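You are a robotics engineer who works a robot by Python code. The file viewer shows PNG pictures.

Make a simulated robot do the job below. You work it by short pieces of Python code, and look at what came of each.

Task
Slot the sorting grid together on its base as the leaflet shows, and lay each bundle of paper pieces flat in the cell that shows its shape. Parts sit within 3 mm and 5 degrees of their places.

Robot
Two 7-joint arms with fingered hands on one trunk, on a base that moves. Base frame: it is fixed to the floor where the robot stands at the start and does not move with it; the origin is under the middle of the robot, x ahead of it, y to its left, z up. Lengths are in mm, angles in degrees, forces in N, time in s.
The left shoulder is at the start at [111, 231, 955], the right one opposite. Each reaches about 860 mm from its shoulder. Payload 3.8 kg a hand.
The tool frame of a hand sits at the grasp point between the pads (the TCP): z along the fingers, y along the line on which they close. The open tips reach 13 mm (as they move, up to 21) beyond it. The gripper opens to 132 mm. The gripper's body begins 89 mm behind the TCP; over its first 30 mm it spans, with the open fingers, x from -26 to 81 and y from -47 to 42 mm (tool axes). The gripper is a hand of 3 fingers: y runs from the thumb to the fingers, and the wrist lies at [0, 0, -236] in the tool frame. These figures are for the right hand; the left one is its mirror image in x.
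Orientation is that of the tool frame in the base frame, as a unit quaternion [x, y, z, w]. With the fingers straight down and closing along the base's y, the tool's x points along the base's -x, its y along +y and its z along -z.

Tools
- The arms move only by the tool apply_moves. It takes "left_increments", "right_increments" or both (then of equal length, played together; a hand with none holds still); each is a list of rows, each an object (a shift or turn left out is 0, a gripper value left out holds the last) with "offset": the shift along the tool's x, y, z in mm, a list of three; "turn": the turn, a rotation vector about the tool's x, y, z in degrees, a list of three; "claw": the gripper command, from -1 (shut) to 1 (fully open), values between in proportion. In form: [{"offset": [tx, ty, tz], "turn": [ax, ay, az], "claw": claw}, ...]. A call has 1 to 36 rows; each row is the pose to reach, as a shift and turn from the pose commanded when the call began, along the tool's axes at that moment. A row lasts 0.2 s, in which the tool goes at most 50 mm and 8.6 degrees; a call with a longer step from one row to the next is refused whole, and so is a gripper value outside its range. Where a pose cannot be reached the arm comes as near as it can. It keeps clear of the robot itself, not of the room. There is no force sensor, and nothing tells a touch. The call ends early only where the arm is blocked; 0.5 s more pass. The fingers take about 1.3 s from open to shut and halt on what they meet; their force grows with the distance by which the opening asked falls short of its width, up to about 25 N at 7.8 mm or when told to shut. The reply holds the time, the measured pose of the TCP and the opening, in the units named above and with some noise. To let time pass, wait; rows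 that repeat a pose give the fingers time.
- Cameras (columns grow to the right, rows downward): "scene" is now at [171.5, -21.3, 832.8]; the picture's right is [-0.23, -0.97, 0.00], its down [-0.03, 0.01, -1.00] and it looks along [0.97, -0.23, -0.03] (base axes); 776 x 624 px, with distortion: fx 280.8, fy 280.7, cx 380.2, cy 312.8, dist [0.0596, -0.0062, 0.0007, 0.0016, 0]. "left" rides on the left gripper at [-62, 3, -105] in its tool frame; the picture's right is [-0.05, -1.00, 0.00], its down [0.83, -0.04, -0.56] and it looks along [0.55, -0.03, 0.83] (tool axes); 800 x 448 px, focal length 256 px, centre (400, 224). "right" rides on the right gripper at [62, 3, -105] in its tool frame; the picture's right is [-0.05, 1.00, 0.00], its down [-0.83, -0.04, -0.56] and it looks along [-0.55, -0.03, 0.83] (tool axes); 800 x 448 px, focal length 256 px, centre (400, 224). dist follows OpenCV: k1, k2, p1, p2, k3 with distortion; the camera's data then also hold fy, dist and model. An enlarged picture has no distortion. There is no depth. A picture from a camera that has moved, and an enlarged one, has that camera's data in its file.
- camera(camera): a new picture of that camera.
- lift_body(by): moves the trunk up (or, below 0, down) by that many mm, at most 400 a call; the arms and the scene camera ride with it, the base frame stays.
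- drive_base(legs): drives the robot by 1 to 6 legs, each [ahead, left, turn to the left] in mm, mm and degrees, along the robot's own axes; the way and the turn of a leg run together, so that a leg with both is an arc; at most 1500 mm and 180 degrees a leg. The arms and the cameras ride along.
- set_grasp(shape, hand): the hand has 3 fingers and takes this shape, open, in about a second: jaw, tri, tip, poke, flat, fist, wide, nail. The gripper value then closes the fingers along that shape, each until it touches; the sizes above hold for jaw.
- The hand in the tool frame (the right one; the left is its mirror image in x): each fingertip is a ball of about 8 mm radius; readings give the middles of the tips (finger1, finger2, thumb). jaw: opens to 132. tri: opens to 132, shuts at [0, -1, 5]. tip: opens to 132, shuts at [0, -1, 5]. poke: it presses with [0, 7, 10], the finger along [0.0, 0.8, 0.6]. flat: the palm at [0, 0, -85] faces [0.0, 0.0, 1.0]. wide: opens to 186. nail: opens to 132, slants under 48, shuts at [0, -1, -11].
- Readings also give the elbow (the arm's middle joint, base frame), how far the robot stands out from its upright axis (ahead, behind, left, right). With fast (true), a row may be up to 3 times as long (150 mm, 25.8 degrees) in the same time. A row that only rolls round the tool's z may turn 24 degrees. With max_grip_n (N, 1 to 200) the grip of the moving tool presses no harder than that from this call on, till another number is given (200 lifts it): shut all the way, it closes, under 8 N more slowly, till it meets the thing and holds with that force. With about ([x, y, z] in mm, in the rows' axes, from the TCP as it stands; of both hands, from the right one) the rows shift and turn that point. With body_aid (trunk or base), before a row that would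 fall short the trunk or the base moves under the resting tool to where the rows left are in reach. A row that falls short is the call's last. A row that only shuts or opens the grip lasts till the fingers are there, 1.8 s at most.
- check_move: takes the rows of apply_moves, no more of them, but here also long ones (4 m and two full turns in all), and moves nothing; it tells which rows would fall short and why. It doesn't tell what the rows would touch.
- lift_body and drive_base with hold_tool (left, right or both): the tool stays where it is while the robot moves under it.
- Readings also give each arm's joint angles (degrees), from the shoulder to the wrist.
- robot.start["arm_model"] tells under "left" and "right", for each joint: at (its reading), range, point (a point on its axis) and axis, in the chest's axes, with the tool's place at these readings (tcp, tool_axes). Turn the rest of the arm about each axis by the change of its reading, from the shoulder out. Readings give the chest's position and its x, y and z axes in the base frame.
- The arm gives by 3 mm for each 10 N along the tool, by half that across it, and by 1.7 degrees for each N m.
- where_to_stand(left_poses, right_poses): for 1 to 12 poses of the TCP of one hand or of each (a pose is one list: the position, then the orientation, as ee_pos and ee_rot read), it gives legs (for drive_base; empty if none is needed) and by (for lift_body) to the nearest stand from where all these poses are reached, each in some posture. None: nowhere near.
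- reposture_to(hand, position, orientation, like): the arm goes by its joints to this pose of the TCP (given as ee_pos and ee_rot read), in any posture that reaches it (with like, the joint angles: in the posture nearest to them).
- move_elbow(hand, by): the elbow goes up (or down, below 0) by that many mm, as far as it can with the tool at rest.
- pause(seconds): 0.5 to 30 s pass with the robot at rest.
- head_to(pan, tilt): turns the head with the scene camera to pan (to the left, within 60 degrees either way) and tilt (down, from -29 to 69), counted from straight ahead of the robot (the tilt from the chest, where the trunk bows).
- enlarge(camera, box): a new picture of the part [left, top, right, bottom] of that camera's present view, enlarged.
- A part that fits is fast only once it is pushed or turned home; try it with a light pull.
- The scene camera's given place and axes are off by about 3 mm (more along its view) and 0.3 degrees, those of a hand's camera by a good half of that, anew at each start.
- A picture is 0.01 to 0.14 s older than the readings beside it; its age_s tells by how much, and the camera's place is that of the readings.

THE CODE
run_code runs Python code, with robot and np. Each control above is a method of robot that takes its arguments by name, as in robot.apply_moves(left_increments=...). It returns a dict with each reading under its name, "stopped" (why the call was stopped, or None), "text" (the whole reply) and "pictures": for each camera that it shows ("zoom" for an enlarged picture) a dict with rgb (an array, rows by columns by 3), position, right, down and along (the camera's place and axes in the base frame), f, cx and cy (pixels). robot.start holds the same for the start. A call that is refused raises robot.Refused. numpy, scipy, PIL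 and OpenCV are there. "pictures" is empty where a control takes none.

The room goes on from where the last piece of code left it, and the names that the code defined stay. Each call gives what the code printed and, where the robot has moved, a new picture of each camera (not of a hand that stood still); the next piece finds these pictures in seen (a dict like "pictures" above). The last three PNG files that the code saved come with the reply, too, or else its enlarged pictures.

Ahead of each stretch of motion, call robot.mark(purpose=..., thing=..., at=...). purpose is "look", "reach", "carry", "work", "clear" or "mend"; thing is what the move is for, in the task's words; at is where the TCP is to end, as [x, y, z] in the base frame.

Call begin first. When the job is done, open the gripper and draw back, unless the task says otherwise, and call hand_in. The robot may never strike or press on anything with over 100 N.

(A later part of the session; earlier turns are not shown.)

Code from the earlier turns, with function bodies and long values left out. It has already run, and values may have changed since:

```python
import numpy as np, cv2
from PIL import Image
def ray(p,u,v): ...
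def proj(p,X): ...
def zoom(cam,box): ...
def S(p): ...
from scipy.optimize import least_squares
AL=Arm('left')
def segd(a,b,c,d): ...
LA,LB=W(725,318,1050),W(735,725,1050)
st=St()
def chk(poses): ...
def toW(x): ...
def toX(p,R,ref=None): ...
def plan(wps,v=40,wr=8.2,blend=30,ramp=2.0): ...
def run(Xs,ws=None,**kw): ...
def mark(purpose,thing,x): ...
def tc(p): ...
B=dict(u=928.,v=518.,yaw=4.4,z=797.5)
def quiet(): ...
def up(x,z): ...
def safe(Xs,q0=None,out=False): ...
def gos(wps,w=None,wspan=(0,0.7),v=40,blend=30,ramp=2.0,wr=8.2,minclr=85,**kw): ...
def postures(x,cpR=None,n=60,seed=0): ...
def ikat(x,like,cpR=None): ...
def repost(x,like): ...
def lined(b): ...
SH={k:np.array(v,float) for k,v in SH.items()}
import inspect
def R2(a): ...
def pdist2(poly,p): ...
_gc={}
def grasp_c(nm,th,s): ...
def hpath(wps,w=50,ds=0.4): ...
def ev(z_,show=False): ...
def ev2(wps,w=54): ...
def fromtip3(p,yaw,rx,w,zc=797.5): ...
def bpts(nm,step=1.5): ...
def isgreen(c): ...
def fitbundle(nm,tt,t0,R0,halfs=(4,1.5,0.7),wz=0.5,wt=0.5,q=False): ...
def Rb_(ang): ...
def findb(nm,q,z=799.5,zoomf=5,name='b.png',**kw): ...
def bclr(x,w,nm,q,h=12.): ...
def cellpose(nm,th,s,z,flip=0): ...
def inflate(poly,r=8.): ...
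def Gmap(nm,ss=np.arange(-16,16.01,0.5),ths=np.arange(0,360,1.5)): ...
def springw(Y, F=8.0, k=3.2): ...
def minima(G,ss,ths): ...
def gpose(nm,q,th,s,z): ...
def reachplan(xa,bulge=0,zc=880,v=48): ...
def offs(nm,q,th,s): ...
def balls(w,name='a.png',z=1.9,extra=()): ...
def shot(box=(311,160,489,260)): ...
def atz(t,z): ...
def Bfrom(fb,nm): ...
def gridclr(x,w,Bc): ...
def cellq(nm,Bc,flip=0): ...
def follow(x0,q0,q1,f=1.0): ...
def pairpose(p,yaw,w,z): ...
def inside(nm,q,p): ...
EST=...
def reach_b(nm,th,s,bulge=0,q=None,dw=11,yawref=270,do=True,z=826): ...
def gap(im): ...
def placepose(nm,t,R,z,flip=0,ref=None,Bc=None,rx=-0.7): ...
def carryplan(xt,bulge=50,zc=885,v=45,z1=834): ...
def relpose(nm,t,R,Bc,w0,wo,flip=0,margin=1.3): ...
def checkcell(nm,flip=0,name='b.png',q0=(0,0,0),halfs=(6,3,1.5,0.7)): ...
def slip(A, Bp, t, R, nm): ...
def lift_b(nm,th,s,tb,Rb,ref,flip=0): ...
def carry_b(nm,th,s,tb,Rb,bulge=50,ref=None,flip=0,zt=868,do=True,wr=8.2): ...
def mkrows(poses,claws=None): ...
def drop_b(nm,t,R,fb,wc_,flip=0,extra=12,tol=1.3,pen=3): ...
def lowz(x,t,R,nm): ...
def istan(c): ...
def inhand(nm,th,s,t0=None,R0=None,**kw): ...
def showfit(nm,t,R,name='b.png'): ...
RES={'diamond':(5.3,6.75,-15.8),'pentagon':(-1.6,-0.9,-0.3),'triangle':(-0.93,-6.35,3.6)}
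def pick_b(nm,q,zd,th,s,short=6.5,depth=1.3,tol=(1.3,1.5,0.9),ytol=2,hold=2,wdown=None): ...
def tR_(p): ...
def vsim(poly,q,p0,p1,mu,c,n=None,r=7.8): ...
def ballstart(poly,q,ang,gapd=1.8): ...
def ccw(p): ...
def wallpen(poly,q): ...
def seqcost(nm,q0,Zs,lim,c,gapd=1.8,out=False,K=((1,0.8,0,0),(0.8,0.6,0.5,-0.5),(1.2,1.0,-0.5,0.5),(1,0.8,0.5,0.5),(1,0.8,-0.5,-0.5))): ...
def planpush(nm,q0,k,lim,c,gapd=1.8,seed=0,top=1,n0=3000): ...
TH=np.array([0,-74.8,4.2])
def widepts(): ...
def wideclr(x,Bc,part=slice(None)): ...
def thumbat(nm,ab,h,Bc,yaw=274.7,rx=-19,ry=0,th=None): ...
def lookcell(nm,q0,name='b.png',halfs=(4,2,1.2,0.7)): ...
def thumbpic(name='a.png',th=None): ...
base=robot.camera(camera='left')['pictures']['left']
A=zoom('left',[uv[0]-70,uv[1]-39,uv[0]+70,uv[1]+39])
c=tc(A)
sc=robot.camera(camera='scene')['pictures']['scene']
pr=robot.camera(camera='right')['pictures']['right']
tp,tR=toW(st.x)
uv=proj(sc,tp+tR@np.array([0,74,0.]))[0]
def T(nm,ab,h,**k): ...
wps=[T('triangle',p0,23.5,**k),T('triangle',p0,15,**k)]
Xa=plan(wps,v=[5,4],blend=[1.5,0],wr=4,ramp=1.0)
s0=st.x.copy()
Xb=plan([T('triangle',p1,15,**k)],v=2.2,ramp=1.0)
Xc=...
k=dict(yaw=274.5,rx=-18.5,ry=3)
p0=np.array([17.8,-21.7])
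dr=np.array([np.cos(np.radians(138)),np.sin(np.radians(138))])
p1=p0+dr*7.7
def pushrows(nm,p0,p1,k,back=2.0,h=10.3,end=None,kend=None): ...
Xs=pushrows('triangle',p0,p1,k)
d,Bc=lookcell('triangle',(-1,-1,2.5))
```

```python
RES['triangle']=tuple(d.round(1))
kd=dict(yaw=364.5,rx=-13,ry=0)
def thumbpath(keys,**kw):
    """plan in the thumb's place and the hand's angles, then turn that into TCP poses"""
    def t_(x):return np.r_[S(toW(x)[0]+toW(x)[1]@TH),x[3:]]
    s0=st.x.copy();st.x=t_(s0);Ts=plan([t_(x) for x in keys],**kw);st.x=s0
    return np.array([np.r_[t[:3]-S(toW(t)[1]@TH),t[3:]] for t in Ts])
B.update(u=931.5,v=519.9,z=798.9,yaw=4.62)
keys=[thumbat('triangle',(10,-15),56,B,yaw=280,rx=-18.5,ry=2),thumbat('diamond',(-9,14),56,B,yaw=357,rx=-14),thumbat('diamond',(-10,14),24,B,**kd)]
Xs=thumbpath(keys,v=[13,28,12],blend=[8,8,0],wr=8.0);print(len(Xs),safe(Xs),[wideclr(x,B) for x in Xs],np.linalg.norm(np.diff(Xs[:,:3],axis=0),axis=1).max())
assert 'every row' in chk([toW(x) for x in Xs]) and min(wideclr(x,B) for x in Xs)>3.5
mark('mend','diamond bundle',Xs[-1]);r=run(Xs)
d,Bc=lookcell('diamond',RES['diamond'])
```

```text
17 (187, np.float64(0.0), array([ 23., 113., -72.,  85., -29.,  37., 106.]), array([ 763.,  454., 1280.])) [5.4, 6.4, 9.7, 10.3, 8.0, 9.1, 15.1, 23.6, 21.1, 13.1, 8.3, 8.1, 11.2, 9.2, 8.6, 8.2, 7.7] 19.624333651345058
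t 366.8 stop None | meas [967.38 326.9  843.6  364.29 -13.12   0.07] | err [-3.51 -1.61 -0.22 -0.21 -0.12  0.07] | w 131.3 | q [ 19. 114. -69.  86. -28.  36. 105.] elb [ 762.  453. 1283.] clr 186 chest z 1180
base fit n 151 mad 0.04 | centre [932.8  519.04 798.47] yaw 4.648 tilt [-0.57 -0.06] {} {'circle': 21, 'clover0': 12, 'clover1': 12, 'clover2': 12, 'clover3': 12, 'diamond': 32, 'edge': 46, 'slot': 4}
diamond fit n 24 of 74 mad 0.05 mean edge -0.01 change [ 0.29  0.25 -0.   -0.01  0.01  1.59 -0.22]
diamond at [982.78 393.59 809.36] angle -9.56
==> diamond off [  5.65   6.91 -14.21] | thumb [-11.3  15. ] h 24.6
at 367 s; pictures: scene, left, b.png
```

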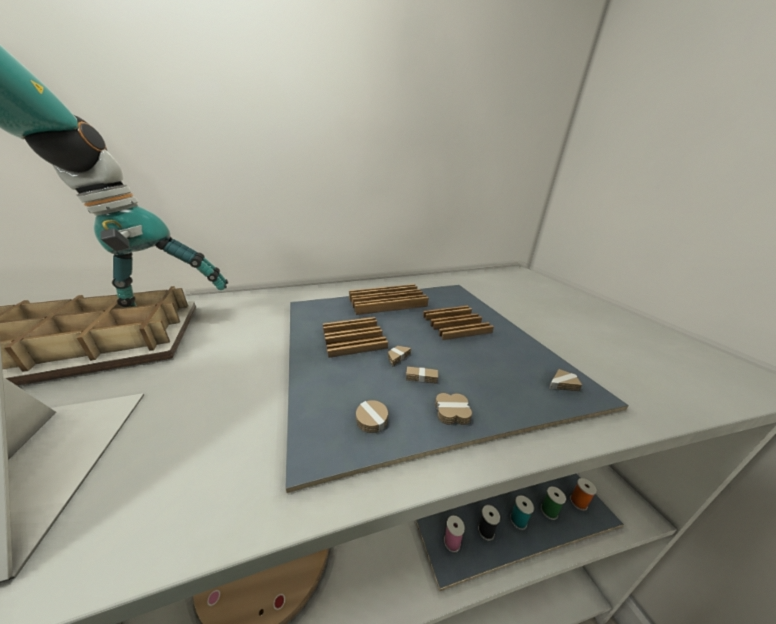

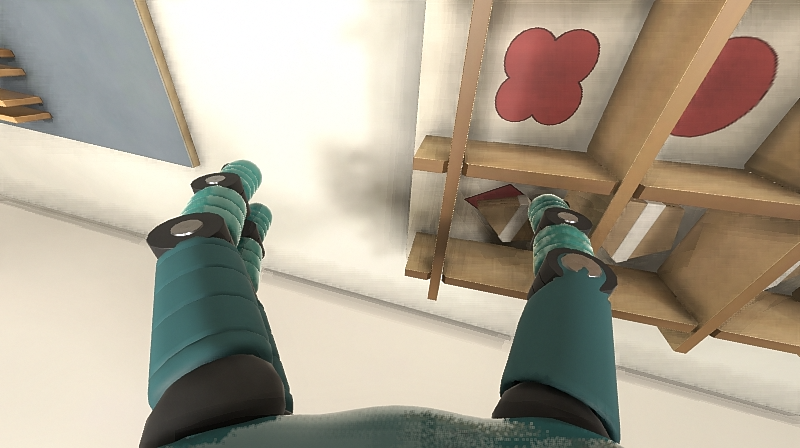

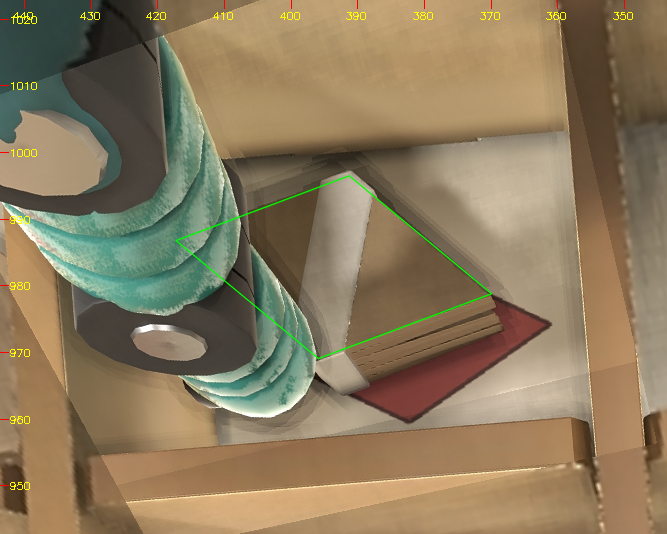

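```python
qd=np.array([5.5,6.85,-15.3]);PD=ccw(SH['diamond'])
def room(q,p):return pdist2(q[:2]+PD@R2(q[2]).T,np.array(p))[0]
for p0,p1 in(((-12.5,19.3),(-12.8,11.3)),((-11,20.8),(-11.5,12.5)),((-13.5,18.3),(-14.5,9.5)),((-12.5,19.3),(-14,9.5))):
    p0=np.array(p0);p1=np.array(p1);print(p0,p1,'gap %.1f'%(room(qd*[1,1,np.pi/180],p0)-8))
    for mu,c,r_ in((0.4,18,8.3),(0.7,18,8.3),(1.0,18,8.3),(0.8,14,8.3),(0.8,21,8.3)):
        q_=vsim(PD,[qd*[1,1,np.pi/180]],p0[None],p1[None],mu,c,r=r_)[0];print('    ',mu,c,(q_*[1,1,57.3]).round(1),'room %.1f'%room(q_,(21.7,21.2)))
quiet()
```

```text
[-12.5  19.3] [-12.8  11.3] gap 1.5
     0.4 18 [ 7.1  3.6 -8.9] room 8.0
     0.7 18 [ 6.4  3.  -7.5] room 9.1
     1.0 18 [ 6.   2.5 -6.4] room 9.9
     0.8 14 [ 6.3  3.3 -3.7] room 9.7
     0.8 21 [ 6.2  2.5 -8.7] room 9.2
[-11.   20.8] [-11.5  12.5] gap 1.5
     0.4 18 [ 7.2  3.2 -9.6] room 7.8
     0.7 18 [ 6.5  2.5 -7.9] room 9.1
     1.0 18 [ 6.   2.  -6.6] room 10.0
     0.8 14 [ 6.4  2.7 -3.9] room 9.8
     0.8 21 [ 6.2  2.1 -9.1] room 9.2
[-13.5  18.3] [-14.5   9.5] gap 1.5
     0.4 18 [  7.    4.4 -10.2] room 7.5
     0.7 18 [ 6.4  3.4 -7.5] room 8.9
     1.0 18 [ 5.8  2.8 -5.9] room 10.0
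     0.8 14 [ 6.1  3.8 -3.7] room 9.7
     0.8 21 [ 6.2  2.9 -8.6] room 9.1
[-12.5  19.3] [-14.    9.5] gap 1.5
     0.4 18 [ 7.2  3.7 -8.8] room 7.9
     0.7 18 [ 6.5  2.9 -6.8] room 9.2
     1.0 18 [ 5.8  2.3 -5.4] room 10.3
     0.8 14 [ 6.2  3.3 -2.9] room 9.9
     0.8 21 [ 6.2  2.4 -8.1] room 9.4
at 367 s; pictures: z.png
```

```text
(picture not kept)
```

```python
Xs=pushrows('diamond',np.array([-11.3,20.5]),np.array([-12.0,11.6]),kd,end=(17,17),kend=dict(yaw=364.5,rx=-11,ry=-3))
print(wideclr(T('diamond',(21.7,21),10.3,yaw=364.5,rx=-11,ry=-3),Bc),wideclr(T('diamond',(21.7,21),10.3,yaw=364.5,rx=-11,ry=3),Bc))
if wideclr(T('diamond',(21.7,21),10.3,yaw=364.5,rx=-11,ry=-3),Bc)>0.5:
    r=run(Xs)
    d,Bc=lookcell('diamond',(6.3,1.8,-7))
```

```text
5 5 7 [4.2, 1.1, 1.1, 1.1, 1.1, 2.2, 4.5, 6.7, 8.9, 10.0, 10.0, 9.1, 8.0, 8.0, 7.4, 6.6, 5.8, 4.2] (180, np.float64(0.0), array([ 22., 107., -66.,  72., -34.,  49., 107.]), array([ 776.,  448., 1247.]))
-0.9 1.0
at 367 s; pictures: scene
```

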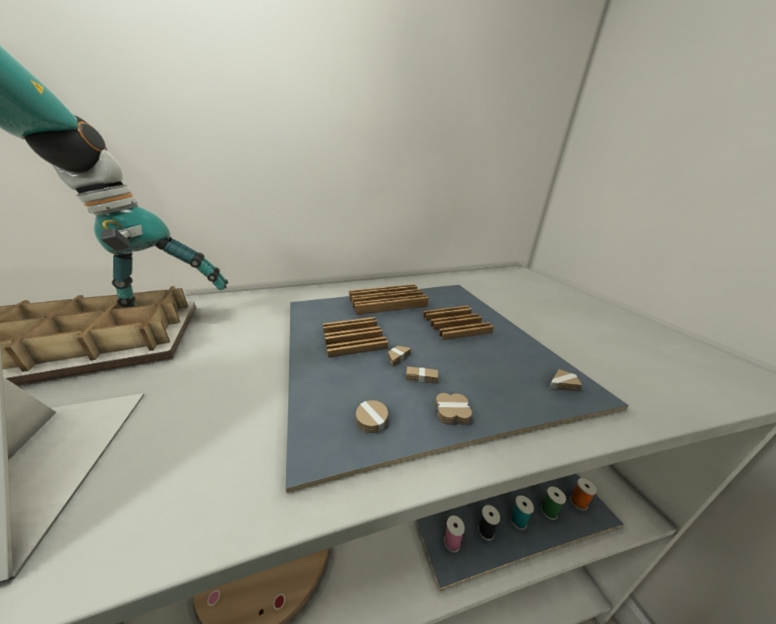

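```python
kc=dict(yaw=364.5,rx=-11,ry=3)
Xs=pushrows('diamond',np.array([-11.3,20.5]),np.array([-12.0,11.6]),kd,end=(17,17),kend=kc)
r=run(Xs)
d,Bc=lookcell('diamond',(6.3,1.8,-7))
```

```text
5 5 7 [4.2, 1.1, 1.1, 1.1, 1.1, 2.2, 4.5, 6.7, 8.9, 10.0, 10.0, 9.1, 8.0, 8.0, 7.5, 6.6, 5.8, 5.4] (180, np.float64(0.0), array([ 20., 111., -67.,  80., -35.,  38., 110.]), array([ 768.,  452., 1267.]))
t 370.7 stop None | meas [995.   332.11 842.   364.61 -11.3    3.13] | err [-3.38 -0.    0.86  0.11 -0.3   0.13] | w 131.3 | q [ 19. 111. -67.  81. -35.  37. 109.] elb [ 770.  449. 1270.] clr 187 chest z 1180
base fit n 112 mad 0.025 | centre [932.58 519.15 799.76] yaw 4.609 tilt [-0.59  0.14] {} {'circle': 7, 'clover0': 11, 'clover1': 11, 'diamond': 51, 'edge': 32}
diamond fit n 50 of 74 mad 0.02 mean edge 0.01 change [ 1.77  0.93  0.01  0.   -0.01 -4.1   0.03]
diamond at [985.34 389.48 810.19] angle -6.49
==> diamond off [  8.17   2.51 -11.1 ] | thumb [17.3 16.9] h 23.7
at 371 s; pictures: scene, left, b.png
```

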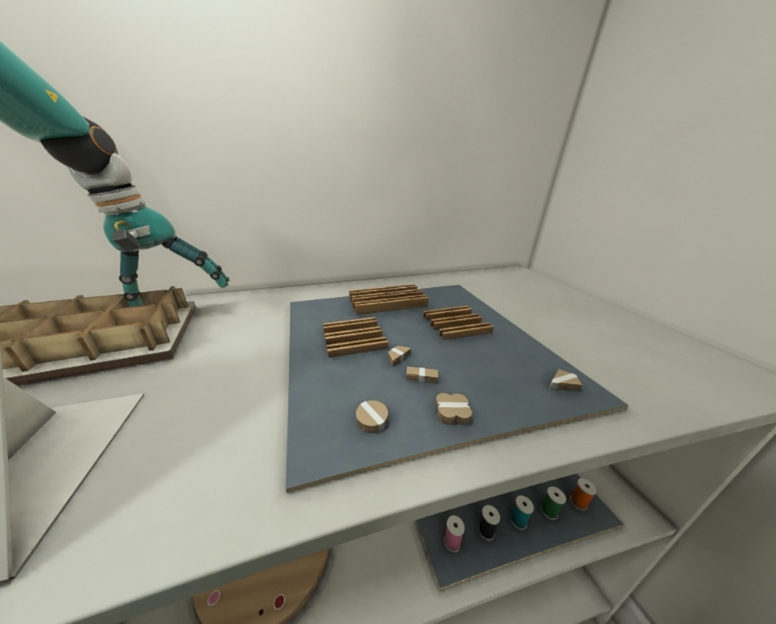

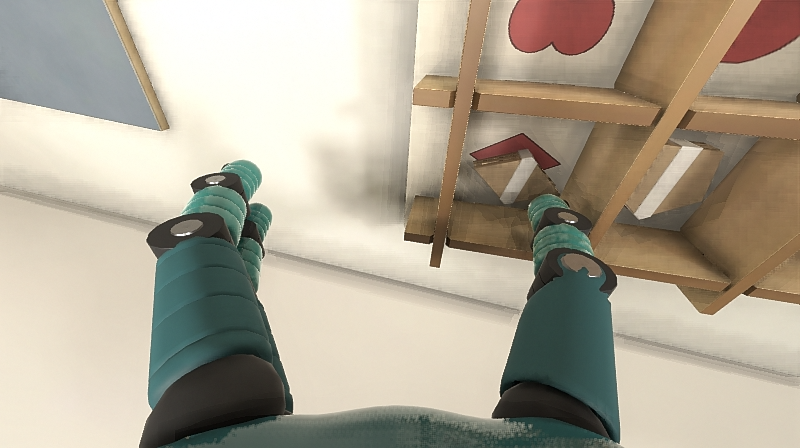

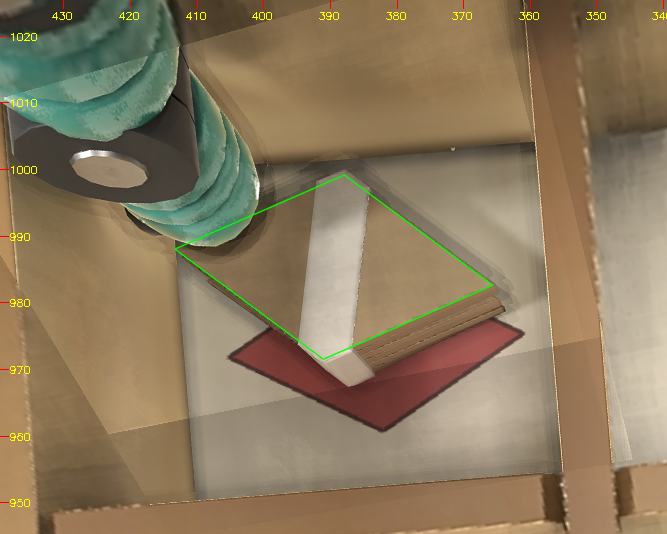

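```python
def f_(z_):
    q_=vsim(PD,[qd*[1,1,np.pi/180]],np.array([[-11.3,20.5]]),np.array([[-12.0,11.6]]),z_[0],z_[1],r=z_[2],n=60)[0];return (q_*[1,1,57.3]-d)*[1,1,0.5]
so=least_squares(f_,[0.3,20,8.9],diff_step=0.02);print(so.x,so.fun)
for ang in(195,205,215,225):
    for L in(7,8.5):
        p0=np.array([21.6,21.6]);p1=p0+L*np.array([np.cos(np.radians(ang)),np.sin(np.radians(ang))])
        print(ang,L,[(vsim(PD,[d*[1,1,np.pi/180]],p0[None],p1[None],mu,c,r=7.7)[0]*[1,1,57.3]).round(1).tolist() for mu,c in((0.1,21),(0.25,21),(0.25,17),(0.6,21))])
print(wideclr(T('diamond',(21.6,21.4),16.5,**kc),Bc));quiet()
```

```text
[ 0.27 22.76  9.14] [-0.  0.  0.]
195 7 [[3.1, -0.2, -2.2], [3.2, -0.5, -2.5], [3.8, -0.5, -0.1], [3.2, -0.5, -2.5]]
195 8.5 [[2.1, -0.7, -0.5], [2.2, -1.0, -0.7], [3.0, -1.1, 2.1], [2.2, -1.0, -0.8]]
205 7 [[2.9, -0.4, -2.5], [3.2, -1.2, -3.3], [3.7, -1.0, -0.7], [3.3, -1.5, -3.6]]
205 8.5 [[1.9, -1.1, -0.9], [2.2, -2.0, -1.8], [2.8, -1.8, 1.2], [2.3, -2.3, -2.0]]
215 7 [[2.9, -0.4, -2.8], [3.2, -1.2, -3.7], [3.6, -1.0, -1.1], [3.5, -2.5, -4.9]]
215 8.5 [[1.9, -1.1, -1.4], [2.2, -2.1, -2.4], [2.7, -1.9, 0.6], [2.6, -3.4, -3.6]]
225 7 [[3.1, -0.3, -3.4], [3.3, -1.1, -4.3], [3.7, -1.0, -1.9], [3.8, -3.0, -6.1]]
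225 8.5 [[2.0, -1.0, -2.2], [2.3, -1.9, -3.2], [2.8, -1.8, -0.4], [3.0, -4.1, -5.2]]
0.8
at 371 s; pictures: z.png
```

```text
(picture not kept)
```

```python
p0=np.array([21.5,21.4]);p1=p0+10*np.array([np.cos(np.radians(194)),np.sin(np.radians(194))]);u_=(p1-p0)/10
s0=st.x.copy();Xa=plan([T('diamond',p0,22,**kc),T('diamond',p0,16.6,**kc)],v=[4,3],blend=[1,0],ramp=1.0);st.x=Xa[-1].copy()
Xb=plan([T('diamond',p1,15.3,**kc)],v=2.6,ramp=1.0);st.x=Xb[-1].copy()
Xc=plan([T('diamond',p1-u_*2.5,18,**kc),T('diamond',p1-u_*4,26,**kc)],v=[3,6],blend=[1,0],ramp=1.0);st.x=s0
Xs=np.vstack([Xa,Xb,Xb[-1:],Xc]);print([wideclr(x,Bc) for x in Xs]);assert 'every row' in chk([toW(x) for x in Xs])
r=run(Xs)
d,Bc=lookcell('diamond',(2,-1,-1),halfs=(5,3,1.5,0.7))
```

```text
[4.2, 1.8, 0.8, 0.8, 0.8, 1.1, 1.7, 2.3, 2.9, 3.2, 3.2, 3.0, 2.6, 2.4, 2.5]
t 374.0 stop None | meas [995.52 333.04 842.9  364.61 -11.18   3.24] | err [-1.   -1.98 -0.56  0.11 -0.18  0.24] | w 131.3 | q [ 19. 112. -67.  82. -34.  37. 109.] elb [ 767.  450. 1271.] clr 188 chest z 1180
base fit n 63 mad 0.026 | centre [930.86 519.5  799.82] yaw 4.772 tilt [ 0.35 -0.12] {} {'circle': 8, 'clover0': 11, 'clover1': 11, 'diamond': 1, 'edge': 32}
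diamond fit n 73 of 74 mad 0.06 mean edge -0.07 change [-1.53 -0.42 -0.06 -0.03  0.02  3.16 -0.02]
diamond at [976.63 385.45 811.36] angle 6.93
==> diamond off [ 0.46 -1.39  2.16] | thumb [17.  19.3] h 24.8
at 374 s; pictures: scene, b.png
```

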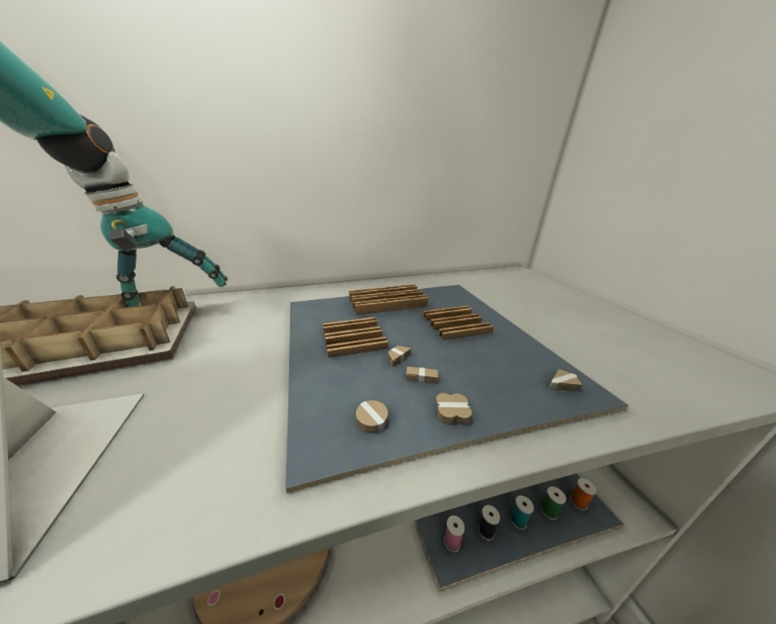

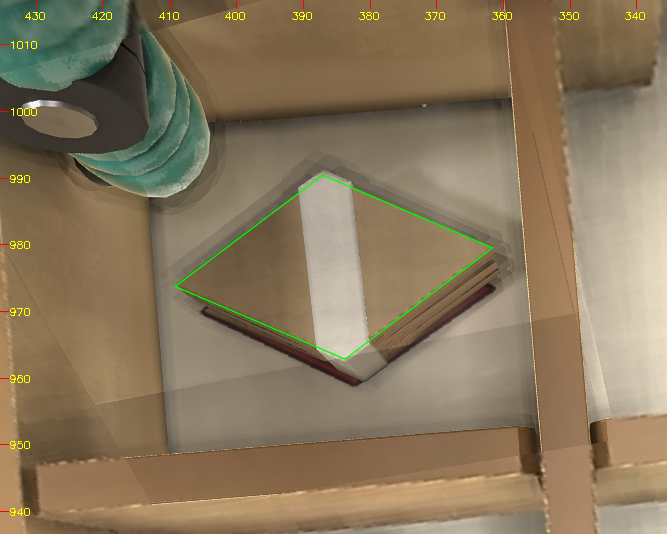

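```python
RES['diamond']=tuple(d.round(1))
EST.update(clover=(631,-54.5,75),circle=(645,46,21),rectangle=(700,-42.5,155),trapezoid=(755,-26.5,31),kite=(639,-229,-86))
xa=gpose('clover',np.array(EST['clover']),90,0,826)
x1=thumbat('diamond',(13,14),58,Bc,yaw=364,rx=-10,ry=2)
for bl in(0,50,90):
    mid=(x1+xa)/2;mid[0]+=bl;mid[2]=885;mid[4:]=0
    wps=[x1,np.r_[x1[:2]+[-25,-55],890,352,-5,1],mid,np.r_[xa[:2]+[25,22],855,xa[3]+6,0,0],xa];kw=dict(v=[12,35,48,48,25],blend=[6,25,90,25,0])
    Xs=plan(wps,**kw);print(bl,len(Xs),safe(np.vstack([Xs,up(xa,800)])),[wideclr(x,Bc) for x in Xs[:8]],chk([toW(x) for x in Xs]).split('\n')[0])
quiet()
```

```text
0 19 (83, np.float64(0.0), array([  56.,   52.,  -59.,  105., -113.,   87.,  108.]), array([ 768.,  210., 1063.])) [3.7, 5.1, 8.7, 23.3, 26.5, 34.0, 42.8, 67.8] every row is in reach
50 20 (86, np.float64(0.0), array([  57.,   52.,  -60.,  105., -112.,   87.,  108.]), array([ 768.,  209., 1066.])) [3.6, 5.0, 7.9, 21.1, 25.4, 33.2, 40.0, 57.3] every row is in reach
90 20 (88, np.float64(0.0), array([  57.,   52.,  -61.,  105., -112.,   86.,  108.]), array([ 769.,  209., 1068.])) [3.6, 5.0, 8.1, 21.7, 25.6, 34.3, 45.4, 63.5] every row is in reach
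at 374 s; pictures: scene, z.png
```

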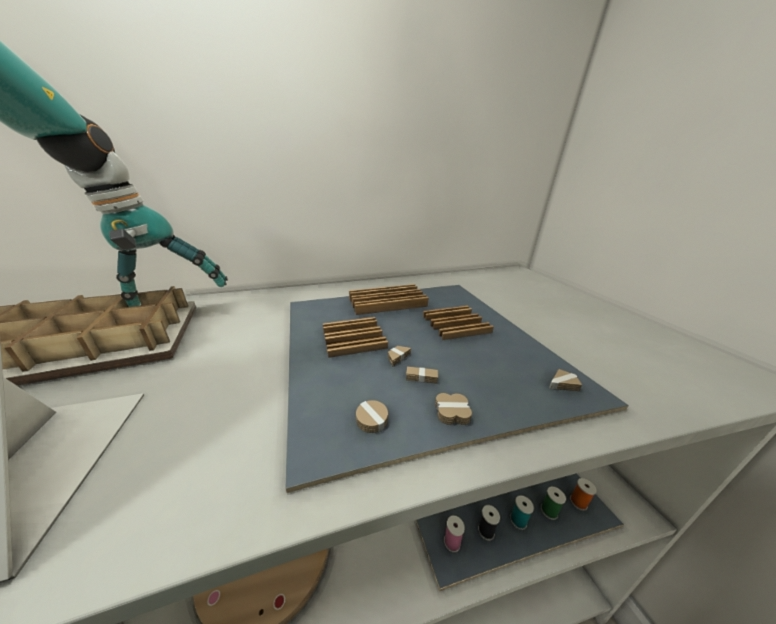

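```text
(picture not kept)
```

```python
cp_,cR_=np.array(st.r['chest position']),np.array(st.r['chest axes']).T
print([m for m in dir(AL) if not m.startswith('_')])
x2=np.r_[x1[:2]+[-15,-45],895,358,-6,1]
Xs=plan([x1,x2],v=[12,30],blend=[8,0]);qs=safe(Xs,out=True)[2];print(np.degrees(qs).round())
xe=np.r_[xa[:2]+[8,8],870,xa[3],0,0]
for o in postures(xe,n=80)[::4]:print(o)
```

```text
['K', 'K2', 'R0', 'a', 'fk', 'ik', 'lim', 'p', 'q0', 'tcp']
[ 23. 114. -56.  86. -52.  51. 124.]
(array([  45.,   40.,  -29.,  110., -122.,  114.,  100.]), array([732., 216., 997.]), 93)
(array([  55.,   53.,  -47.,  111., -109.,   99.,  108.]), array([ 773.,  218., 1070.]), 92)
(array([ 74.,  62., -72., 112., -98.,  81., 112.]), array([ 791.,  205., 1158.]), 145)
(array([ 126.,   45., -146.,  111.,  -60.,   30.,  101.]), array([ 685.,  109., 1357.]), 279)
at 374 s; pictures: none, as the robot has not moved
```

```python
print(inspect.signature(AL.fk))
def jpath(qa,qb,n=12):
    for t in np.linspace(0,1,n+1):
        o=AL.fk(qa+(qb-qa)*t);p,R,P=o[0],o[1],o[2];Pw=cp_+np.array(P)@cR_.T
        print(toX(cp_+cR_@p,cR_@R,300).round(),'elb',S(Pw[3]).round(),'clr',round(min(segd(Pw[3],Pw[5],LA,LB),segd(Pw[1],Pw[3],LA,LB))))
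qt,ep,er=ikat(xe,[84,64,-88,112,-92,70,112]);print(qt.round(),ep,er)
jpath(qs,np.radians(qt))
```

```text
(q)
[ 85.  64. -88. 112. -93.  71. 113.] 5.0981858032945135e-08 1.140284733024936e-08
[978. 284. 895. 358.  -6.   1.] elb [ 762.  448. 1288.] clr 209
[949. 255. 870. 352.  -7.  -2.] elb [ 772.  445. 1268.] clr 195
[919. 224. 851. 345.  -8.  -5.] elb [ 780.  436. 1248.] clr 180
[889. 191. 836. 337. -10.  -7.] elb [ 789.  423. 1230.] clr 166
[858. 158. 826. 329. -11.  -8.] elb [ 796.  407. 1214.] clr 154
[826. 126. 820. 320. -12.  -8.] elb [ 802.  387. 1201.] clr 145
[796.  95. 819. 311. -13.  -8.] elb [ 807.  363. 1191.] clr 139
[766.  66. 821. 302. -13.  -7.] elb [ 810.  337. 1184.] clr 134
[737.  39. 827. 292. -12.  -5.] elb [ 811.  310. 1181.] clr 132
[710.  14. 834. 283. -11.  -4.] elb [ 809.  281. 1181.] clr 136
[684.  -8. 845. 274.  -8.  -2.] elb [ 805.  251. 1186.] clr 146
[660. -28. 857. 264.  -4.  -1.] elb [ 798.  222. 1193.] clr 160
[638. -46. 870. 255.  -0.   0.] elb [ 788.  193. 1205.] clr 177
at 374 s; pictures: none, as the robot has not moved
```

```python
x2=np.array([972,268,935,352,-2,0.]);xe=np.r_[xa[:2]+[28,28],898,xa[3]+4,0,0]
Xs=plan([x1,x2],v=[12,35],blend=[8,0]);qs=safe(Xs,out=True)[2];t=np.arange(1,len(Xs)+1)/len(Xs);ws=132+(48-132)*np.clip((t-0.5)/0.5,0,1)
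qt,ep,er=ikat(xe,[82,70,-88,112,-92,70,112]);print(qt.round(),[wideclr(x,Bc) for x in Xs]);jpath(qs,np.radians(qt),6)
mark('reach','clover bundle',up(xa,801))
r=run(Xs,[None if w==132 else w for w in ws])
r=repost(xe,qt)
r=gos([xa],v=25)
q,zd=findb('clover',EST['clover'],wz=0.3,wt=1,halfs=(5,3,1.5,0.7))
```

```text
[ 86.  70. -86. 115. -91.  73. 114.] [3.6, 4.8, 6.7, 16.3, 37.9, 56.5, 74.0, 80.3]
[972. 268. 935. 352.  -2.  -0.] elb [ 761.  446. 1295.] clr 212
[924. 216. 895. 340.  -5.  -5.] elb [ 778.  436. 1260.] clr 189
[870. 157. 870. 326.  -8.  -7.] elb [ 793.  410. 1230.] clr 168
[814. 100. 861. 310.  -9.  -7.] elb [ 804.  373. 1210.] clr 153
[758.  48. 865. 293.  -9.  -5.] elb [ 810.  327. 1201.] clr 147
[705.   6. 879. 276.  -6.  -2.] elb [ 808.  275. 1205.] clr 154
[658. -26. 898. 259.  -0.   0.] elb [ 797.  224. 1221.] clr 177
t 376.0 stop None | meas [968.78 267.41 934.2  351.86  -1.98   0.  ] | err [-3.22 -0.59 -0.8  -0.14  0.02  0.  ] | w 69.6 | q [ 24. 115. -49.  88. -59.  61. 126.] elb [ 757.  442. 1299.] clr 214 chest z 1180
t 378.6 stop None | meas [658.23 -25.62 898.9  259.15   0.22  -0.13] | err [ 0.29  0.59  0.9   0.15  0.22 -0.13] | w 47.9 | q [ 84.  70. -84. 115. -92.  74. 114.] elb [ 797.  227. 1216.] clr 173 chest z 1181
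[]
t 380.1 stop None | meas [630.11 -53.21 827.3  254.99  -0.16   0.04] | err [ 0.18  1.    1.3  -0.01 -0.16  0.04] | w 47.9 | q [ 79.  59. -87. 108. -99.  70. 114.] elb [ 785.  181. 1170.] clr 160 chest z 1181
clover fit n 80 of 80 mad 0.08 mean edge 0.11 change [-0.62  1.38  2.99 -0.08  0.14 -1.03 -0.07]
clover at [629.51 -54.74 802.49] angle 73.97
at 380 s; pictures: scene, left, b.png
```

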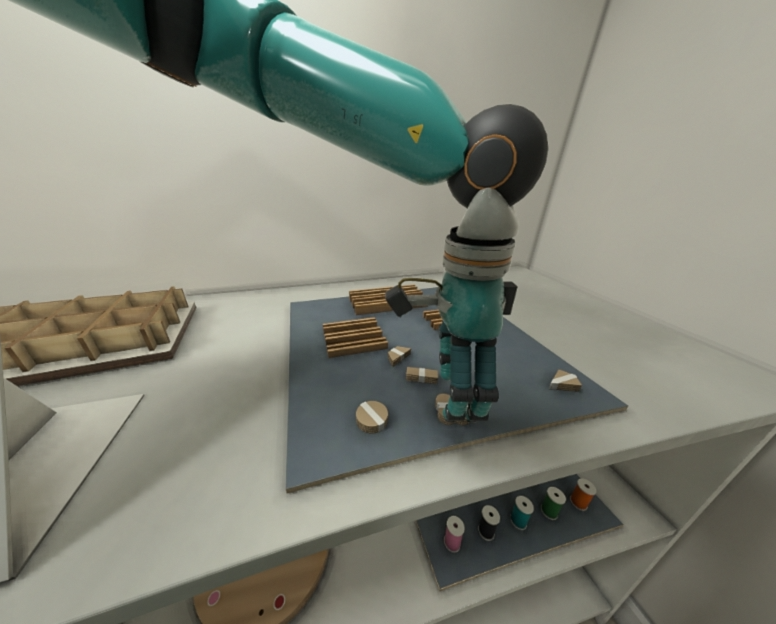

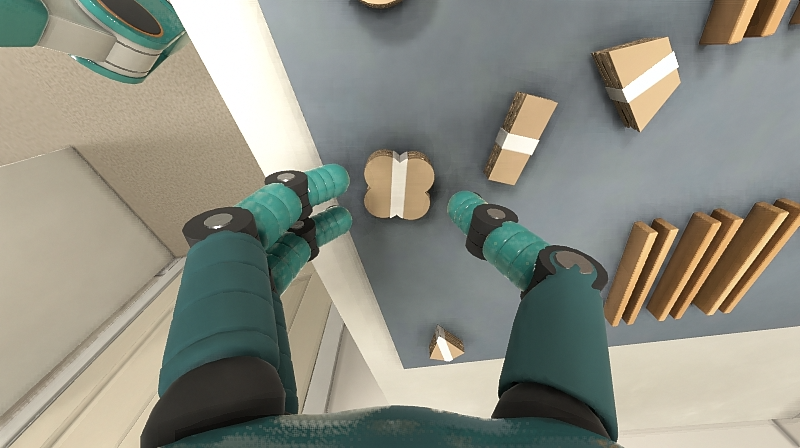

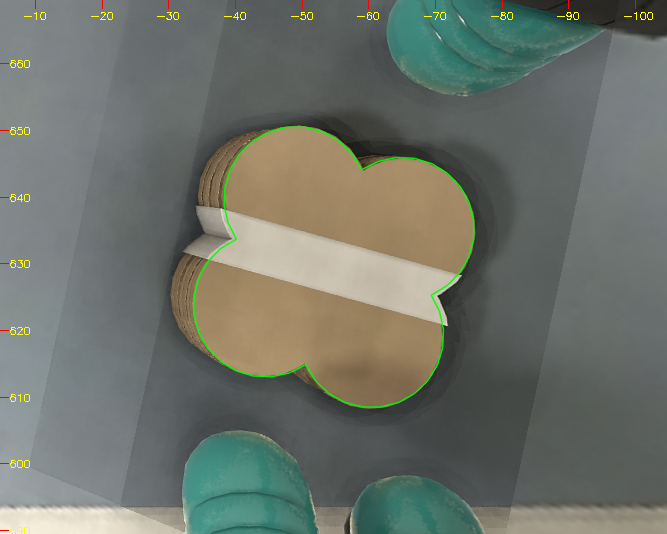

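```python
zs=[]
for nm in('rectangle','trapezoid','kite'):
    try:
        qq,zz=findb(nm,EST[nm],wz=0.1,wt=1,halfs=(5,3,1.5,0.7),name='c.png' if nm=='kite' else 'a.png');zs.append(zz)
    except Exception as e:print(nm,e)
qq,zz=findb('clover',q,z=np.mean(zs[:2]),wz=20,wt=2,halfs=(3,1.5,0.9))
print(np.abs(SH['clover']).max(0),len(SH['clover']))
```

```text
rectangle fit n 62 of 62 mad 0.09 mean edge 0.08 change [ 3.12  2.15  1.26 -0.06  0.18 -0.23 -0.01]
rectangle at [696.26 -43.13 800.76] angle 154.77
trapezoid fit n 64 of 64 mad 0.03 mean edge 0.01 change [-1.46  2.7   0.88  0.08 -0.04 -0.34  0.02]
trapezoid at [752.36 -24.93 800.38] angle 30.66
kite fit n 73 of 73 mad 0.04 mean edge -0.00 change [-1.38 -2.05  0.52  0.09  0.07  1.44 -0.  ]
kite at [ 636.86 -227.77  800.02] angle -84.56
clover fit n 80 of 80 mad 0.08 mean edge 0.22 change [-0.98 -0.05  0.   -0.01  0.04  0.48 -0.  ]
clover at [629.28 -55.7  800.57] angle 74.45
[19.04 19.04] 52
at 380 s; pictures: a.png, c.png, b.png
```

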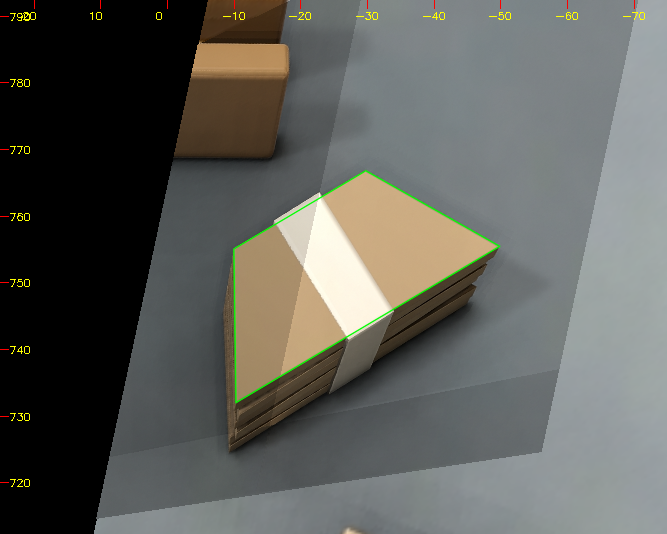

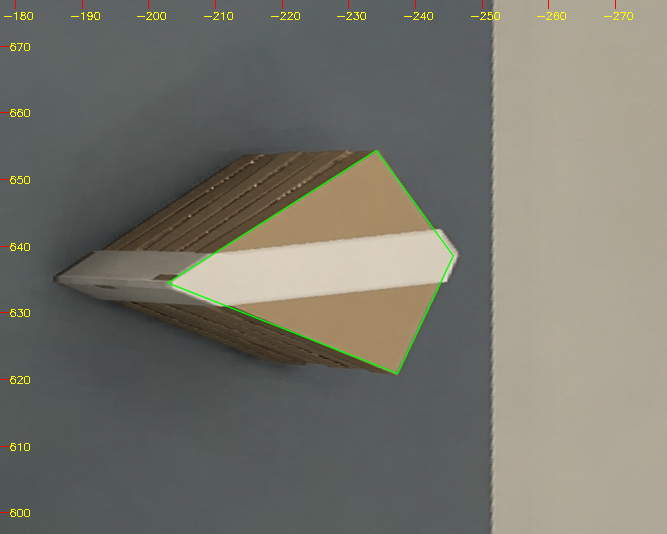

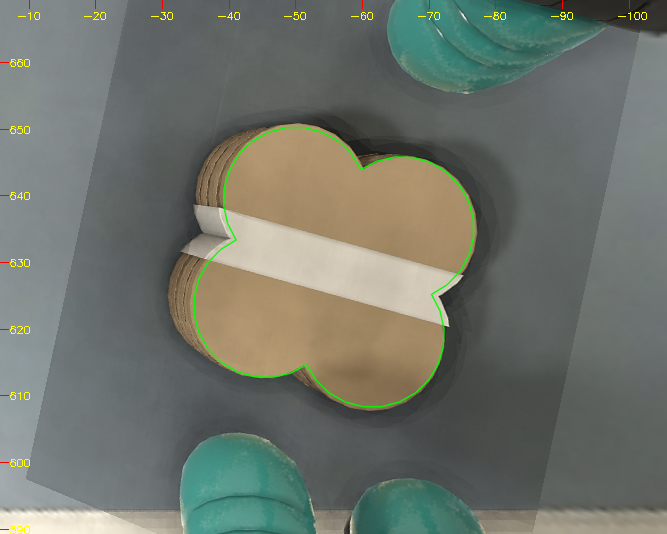

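```python
SH['clover']=SH['clover']*1.016;_gc.clear()
EST.update(rectangle=(696.3,-43.1,154.8),trapezoid=(752.4,-24.9,30.7),kite=(636.9,-227.8,-84.6))
q,zd=findb('clover',qq,z=800.4,wz=1,wt=2,halfs=(3,1.5,0.7));print(grasp_c('clover',90,0))
tb,Rb=pick_b('clover',q,zd-0.7,90,0,short=6.5,tol=(1.0,1.5,0.9))
if abs(tb[0])<2.5 and tb[2]<2.7:
    t2,Rb2=lift_b('clover',90,0,tb,Rb,184)
    for bl in(60,110):carry_b('clover',90,0,t2,Rb2,bulge=bl,ref=184,do=False)
```

```text
clover fit n 80 of 80 mad 0.08 mean edge 0.08 change [ 0.03  0.    0.21 -0.02  0.03 -0.54 -0.  ]
clover at [629.29 -55.67 800.61] angle 73.91
{'d': array([0., 1.]), 'x': array([-1.,  0.]), 'tcp': array([0.  , 1.15]), 'y': (np.float64(26.149999999999732), np.float64(26.149999999999732), np.float64(26.149999999999732)), 'w': np.float64(36.299999999999464), 'n': (np.float64(-14.321502870617822), np.float64(14.321502870617815), np.float64(-28.246952977663263)), 'vertex': (True, True, False)}
t 381.4 stop None | meas [628.57 -53.64 802.1  254.01  -0.88   0.14] | err [0.38 1.71 0.89 0.09 0.22 0.14] | w 47.6 | q [  77.   57.  -87.  105. -100.   68.  112.] elb [ 780.  175. 1153.] clr 156 chest z 1182
clover fit n 80 of 80 mad 0.07 mean edge -0.01 change [ 0.05  1.26 -0.16 -0.04 -0.03 -0.4  -0.02]
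clover at [628.09 -55.27 799.75] angle 73.51
left to go (tool) [-0.06  1.26  0.19] yaw -0.4
open gap (174, 186, 606, np.float64(47.9))
t 382.7 stop None | meas [628.91 -54.79 801.2  254.    -0.73   0.1 ] | err [ 0.73  0.56 -0.01  0.09  0.37  0.1 ] | w 35.0 | q [  77.   57.  -87.  105. -101.   68.  112.] elb [ 780.  176. 1155.] clr 157 chest z 1182
[[-11.6  24.4   4.6]
 [ 12.   23.9   5.1]
 [  0.2 -26.3   3.6]] gap (238, 246, 556, np.float64(35.3)) contact 36.299999999999464
clover fit n 66 of 80 mad 0.05 mean edge -0.00 change [ 0.47  0.25  0.73 -1.02  0.2   1.48 -0.01]
  t=nan in hand [-0.47 -0.9   1.17] yaw 178.53 tilt [-0.2  1. ]
t 384.2 stop None | meas [627.95 -56.53 820.1  254.06  -1.08   0.02] | err [-0.23 -1.18 -1.11  0.15  0.02  0.02] | w 34.6 | q [ 78.  58. -86. 107. -99.  70. 112.] elb [ 781.  180. 1164.] clr 161 chest z 1182
[[-11.6  24.4   4.6]
 [ 12.   23.9   5.1]
 [  0.6 -27.3   4. ]] (238, 246, 555, np.float64(35.2)) (239, 247, 556, np.float64(35.2)) slip px (0.996, 10)
clover fit n 62 of 80 mad 0.04 mean edge -0.01 change [-0.01 -0.08 -0.08 -0.8   0.14  0.08 -0.01]
  t=nan in hand [-0.46 -0.98  1.24] yaw 178.45 tilt [-0.1  0.8]
[908.1 382.6 868.  183.1  -0.7   0. ] 17 (160, np.float64(0.0), array([  63.,  124., -106.,  103.,  -66.,   44.,  -47.]), array([ 725.,  496., 1310.]))
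[908.1 382.6 868.  183.1  -0.7   0. ] 18 (160, np.float64(0.0), array([  61.,  124., -104.,  103.,  -65.,   44.,  -47.]), array([ 726.,  494., 1312.]))
at 384 s; pictures: scene, left, b.png, a.png
```

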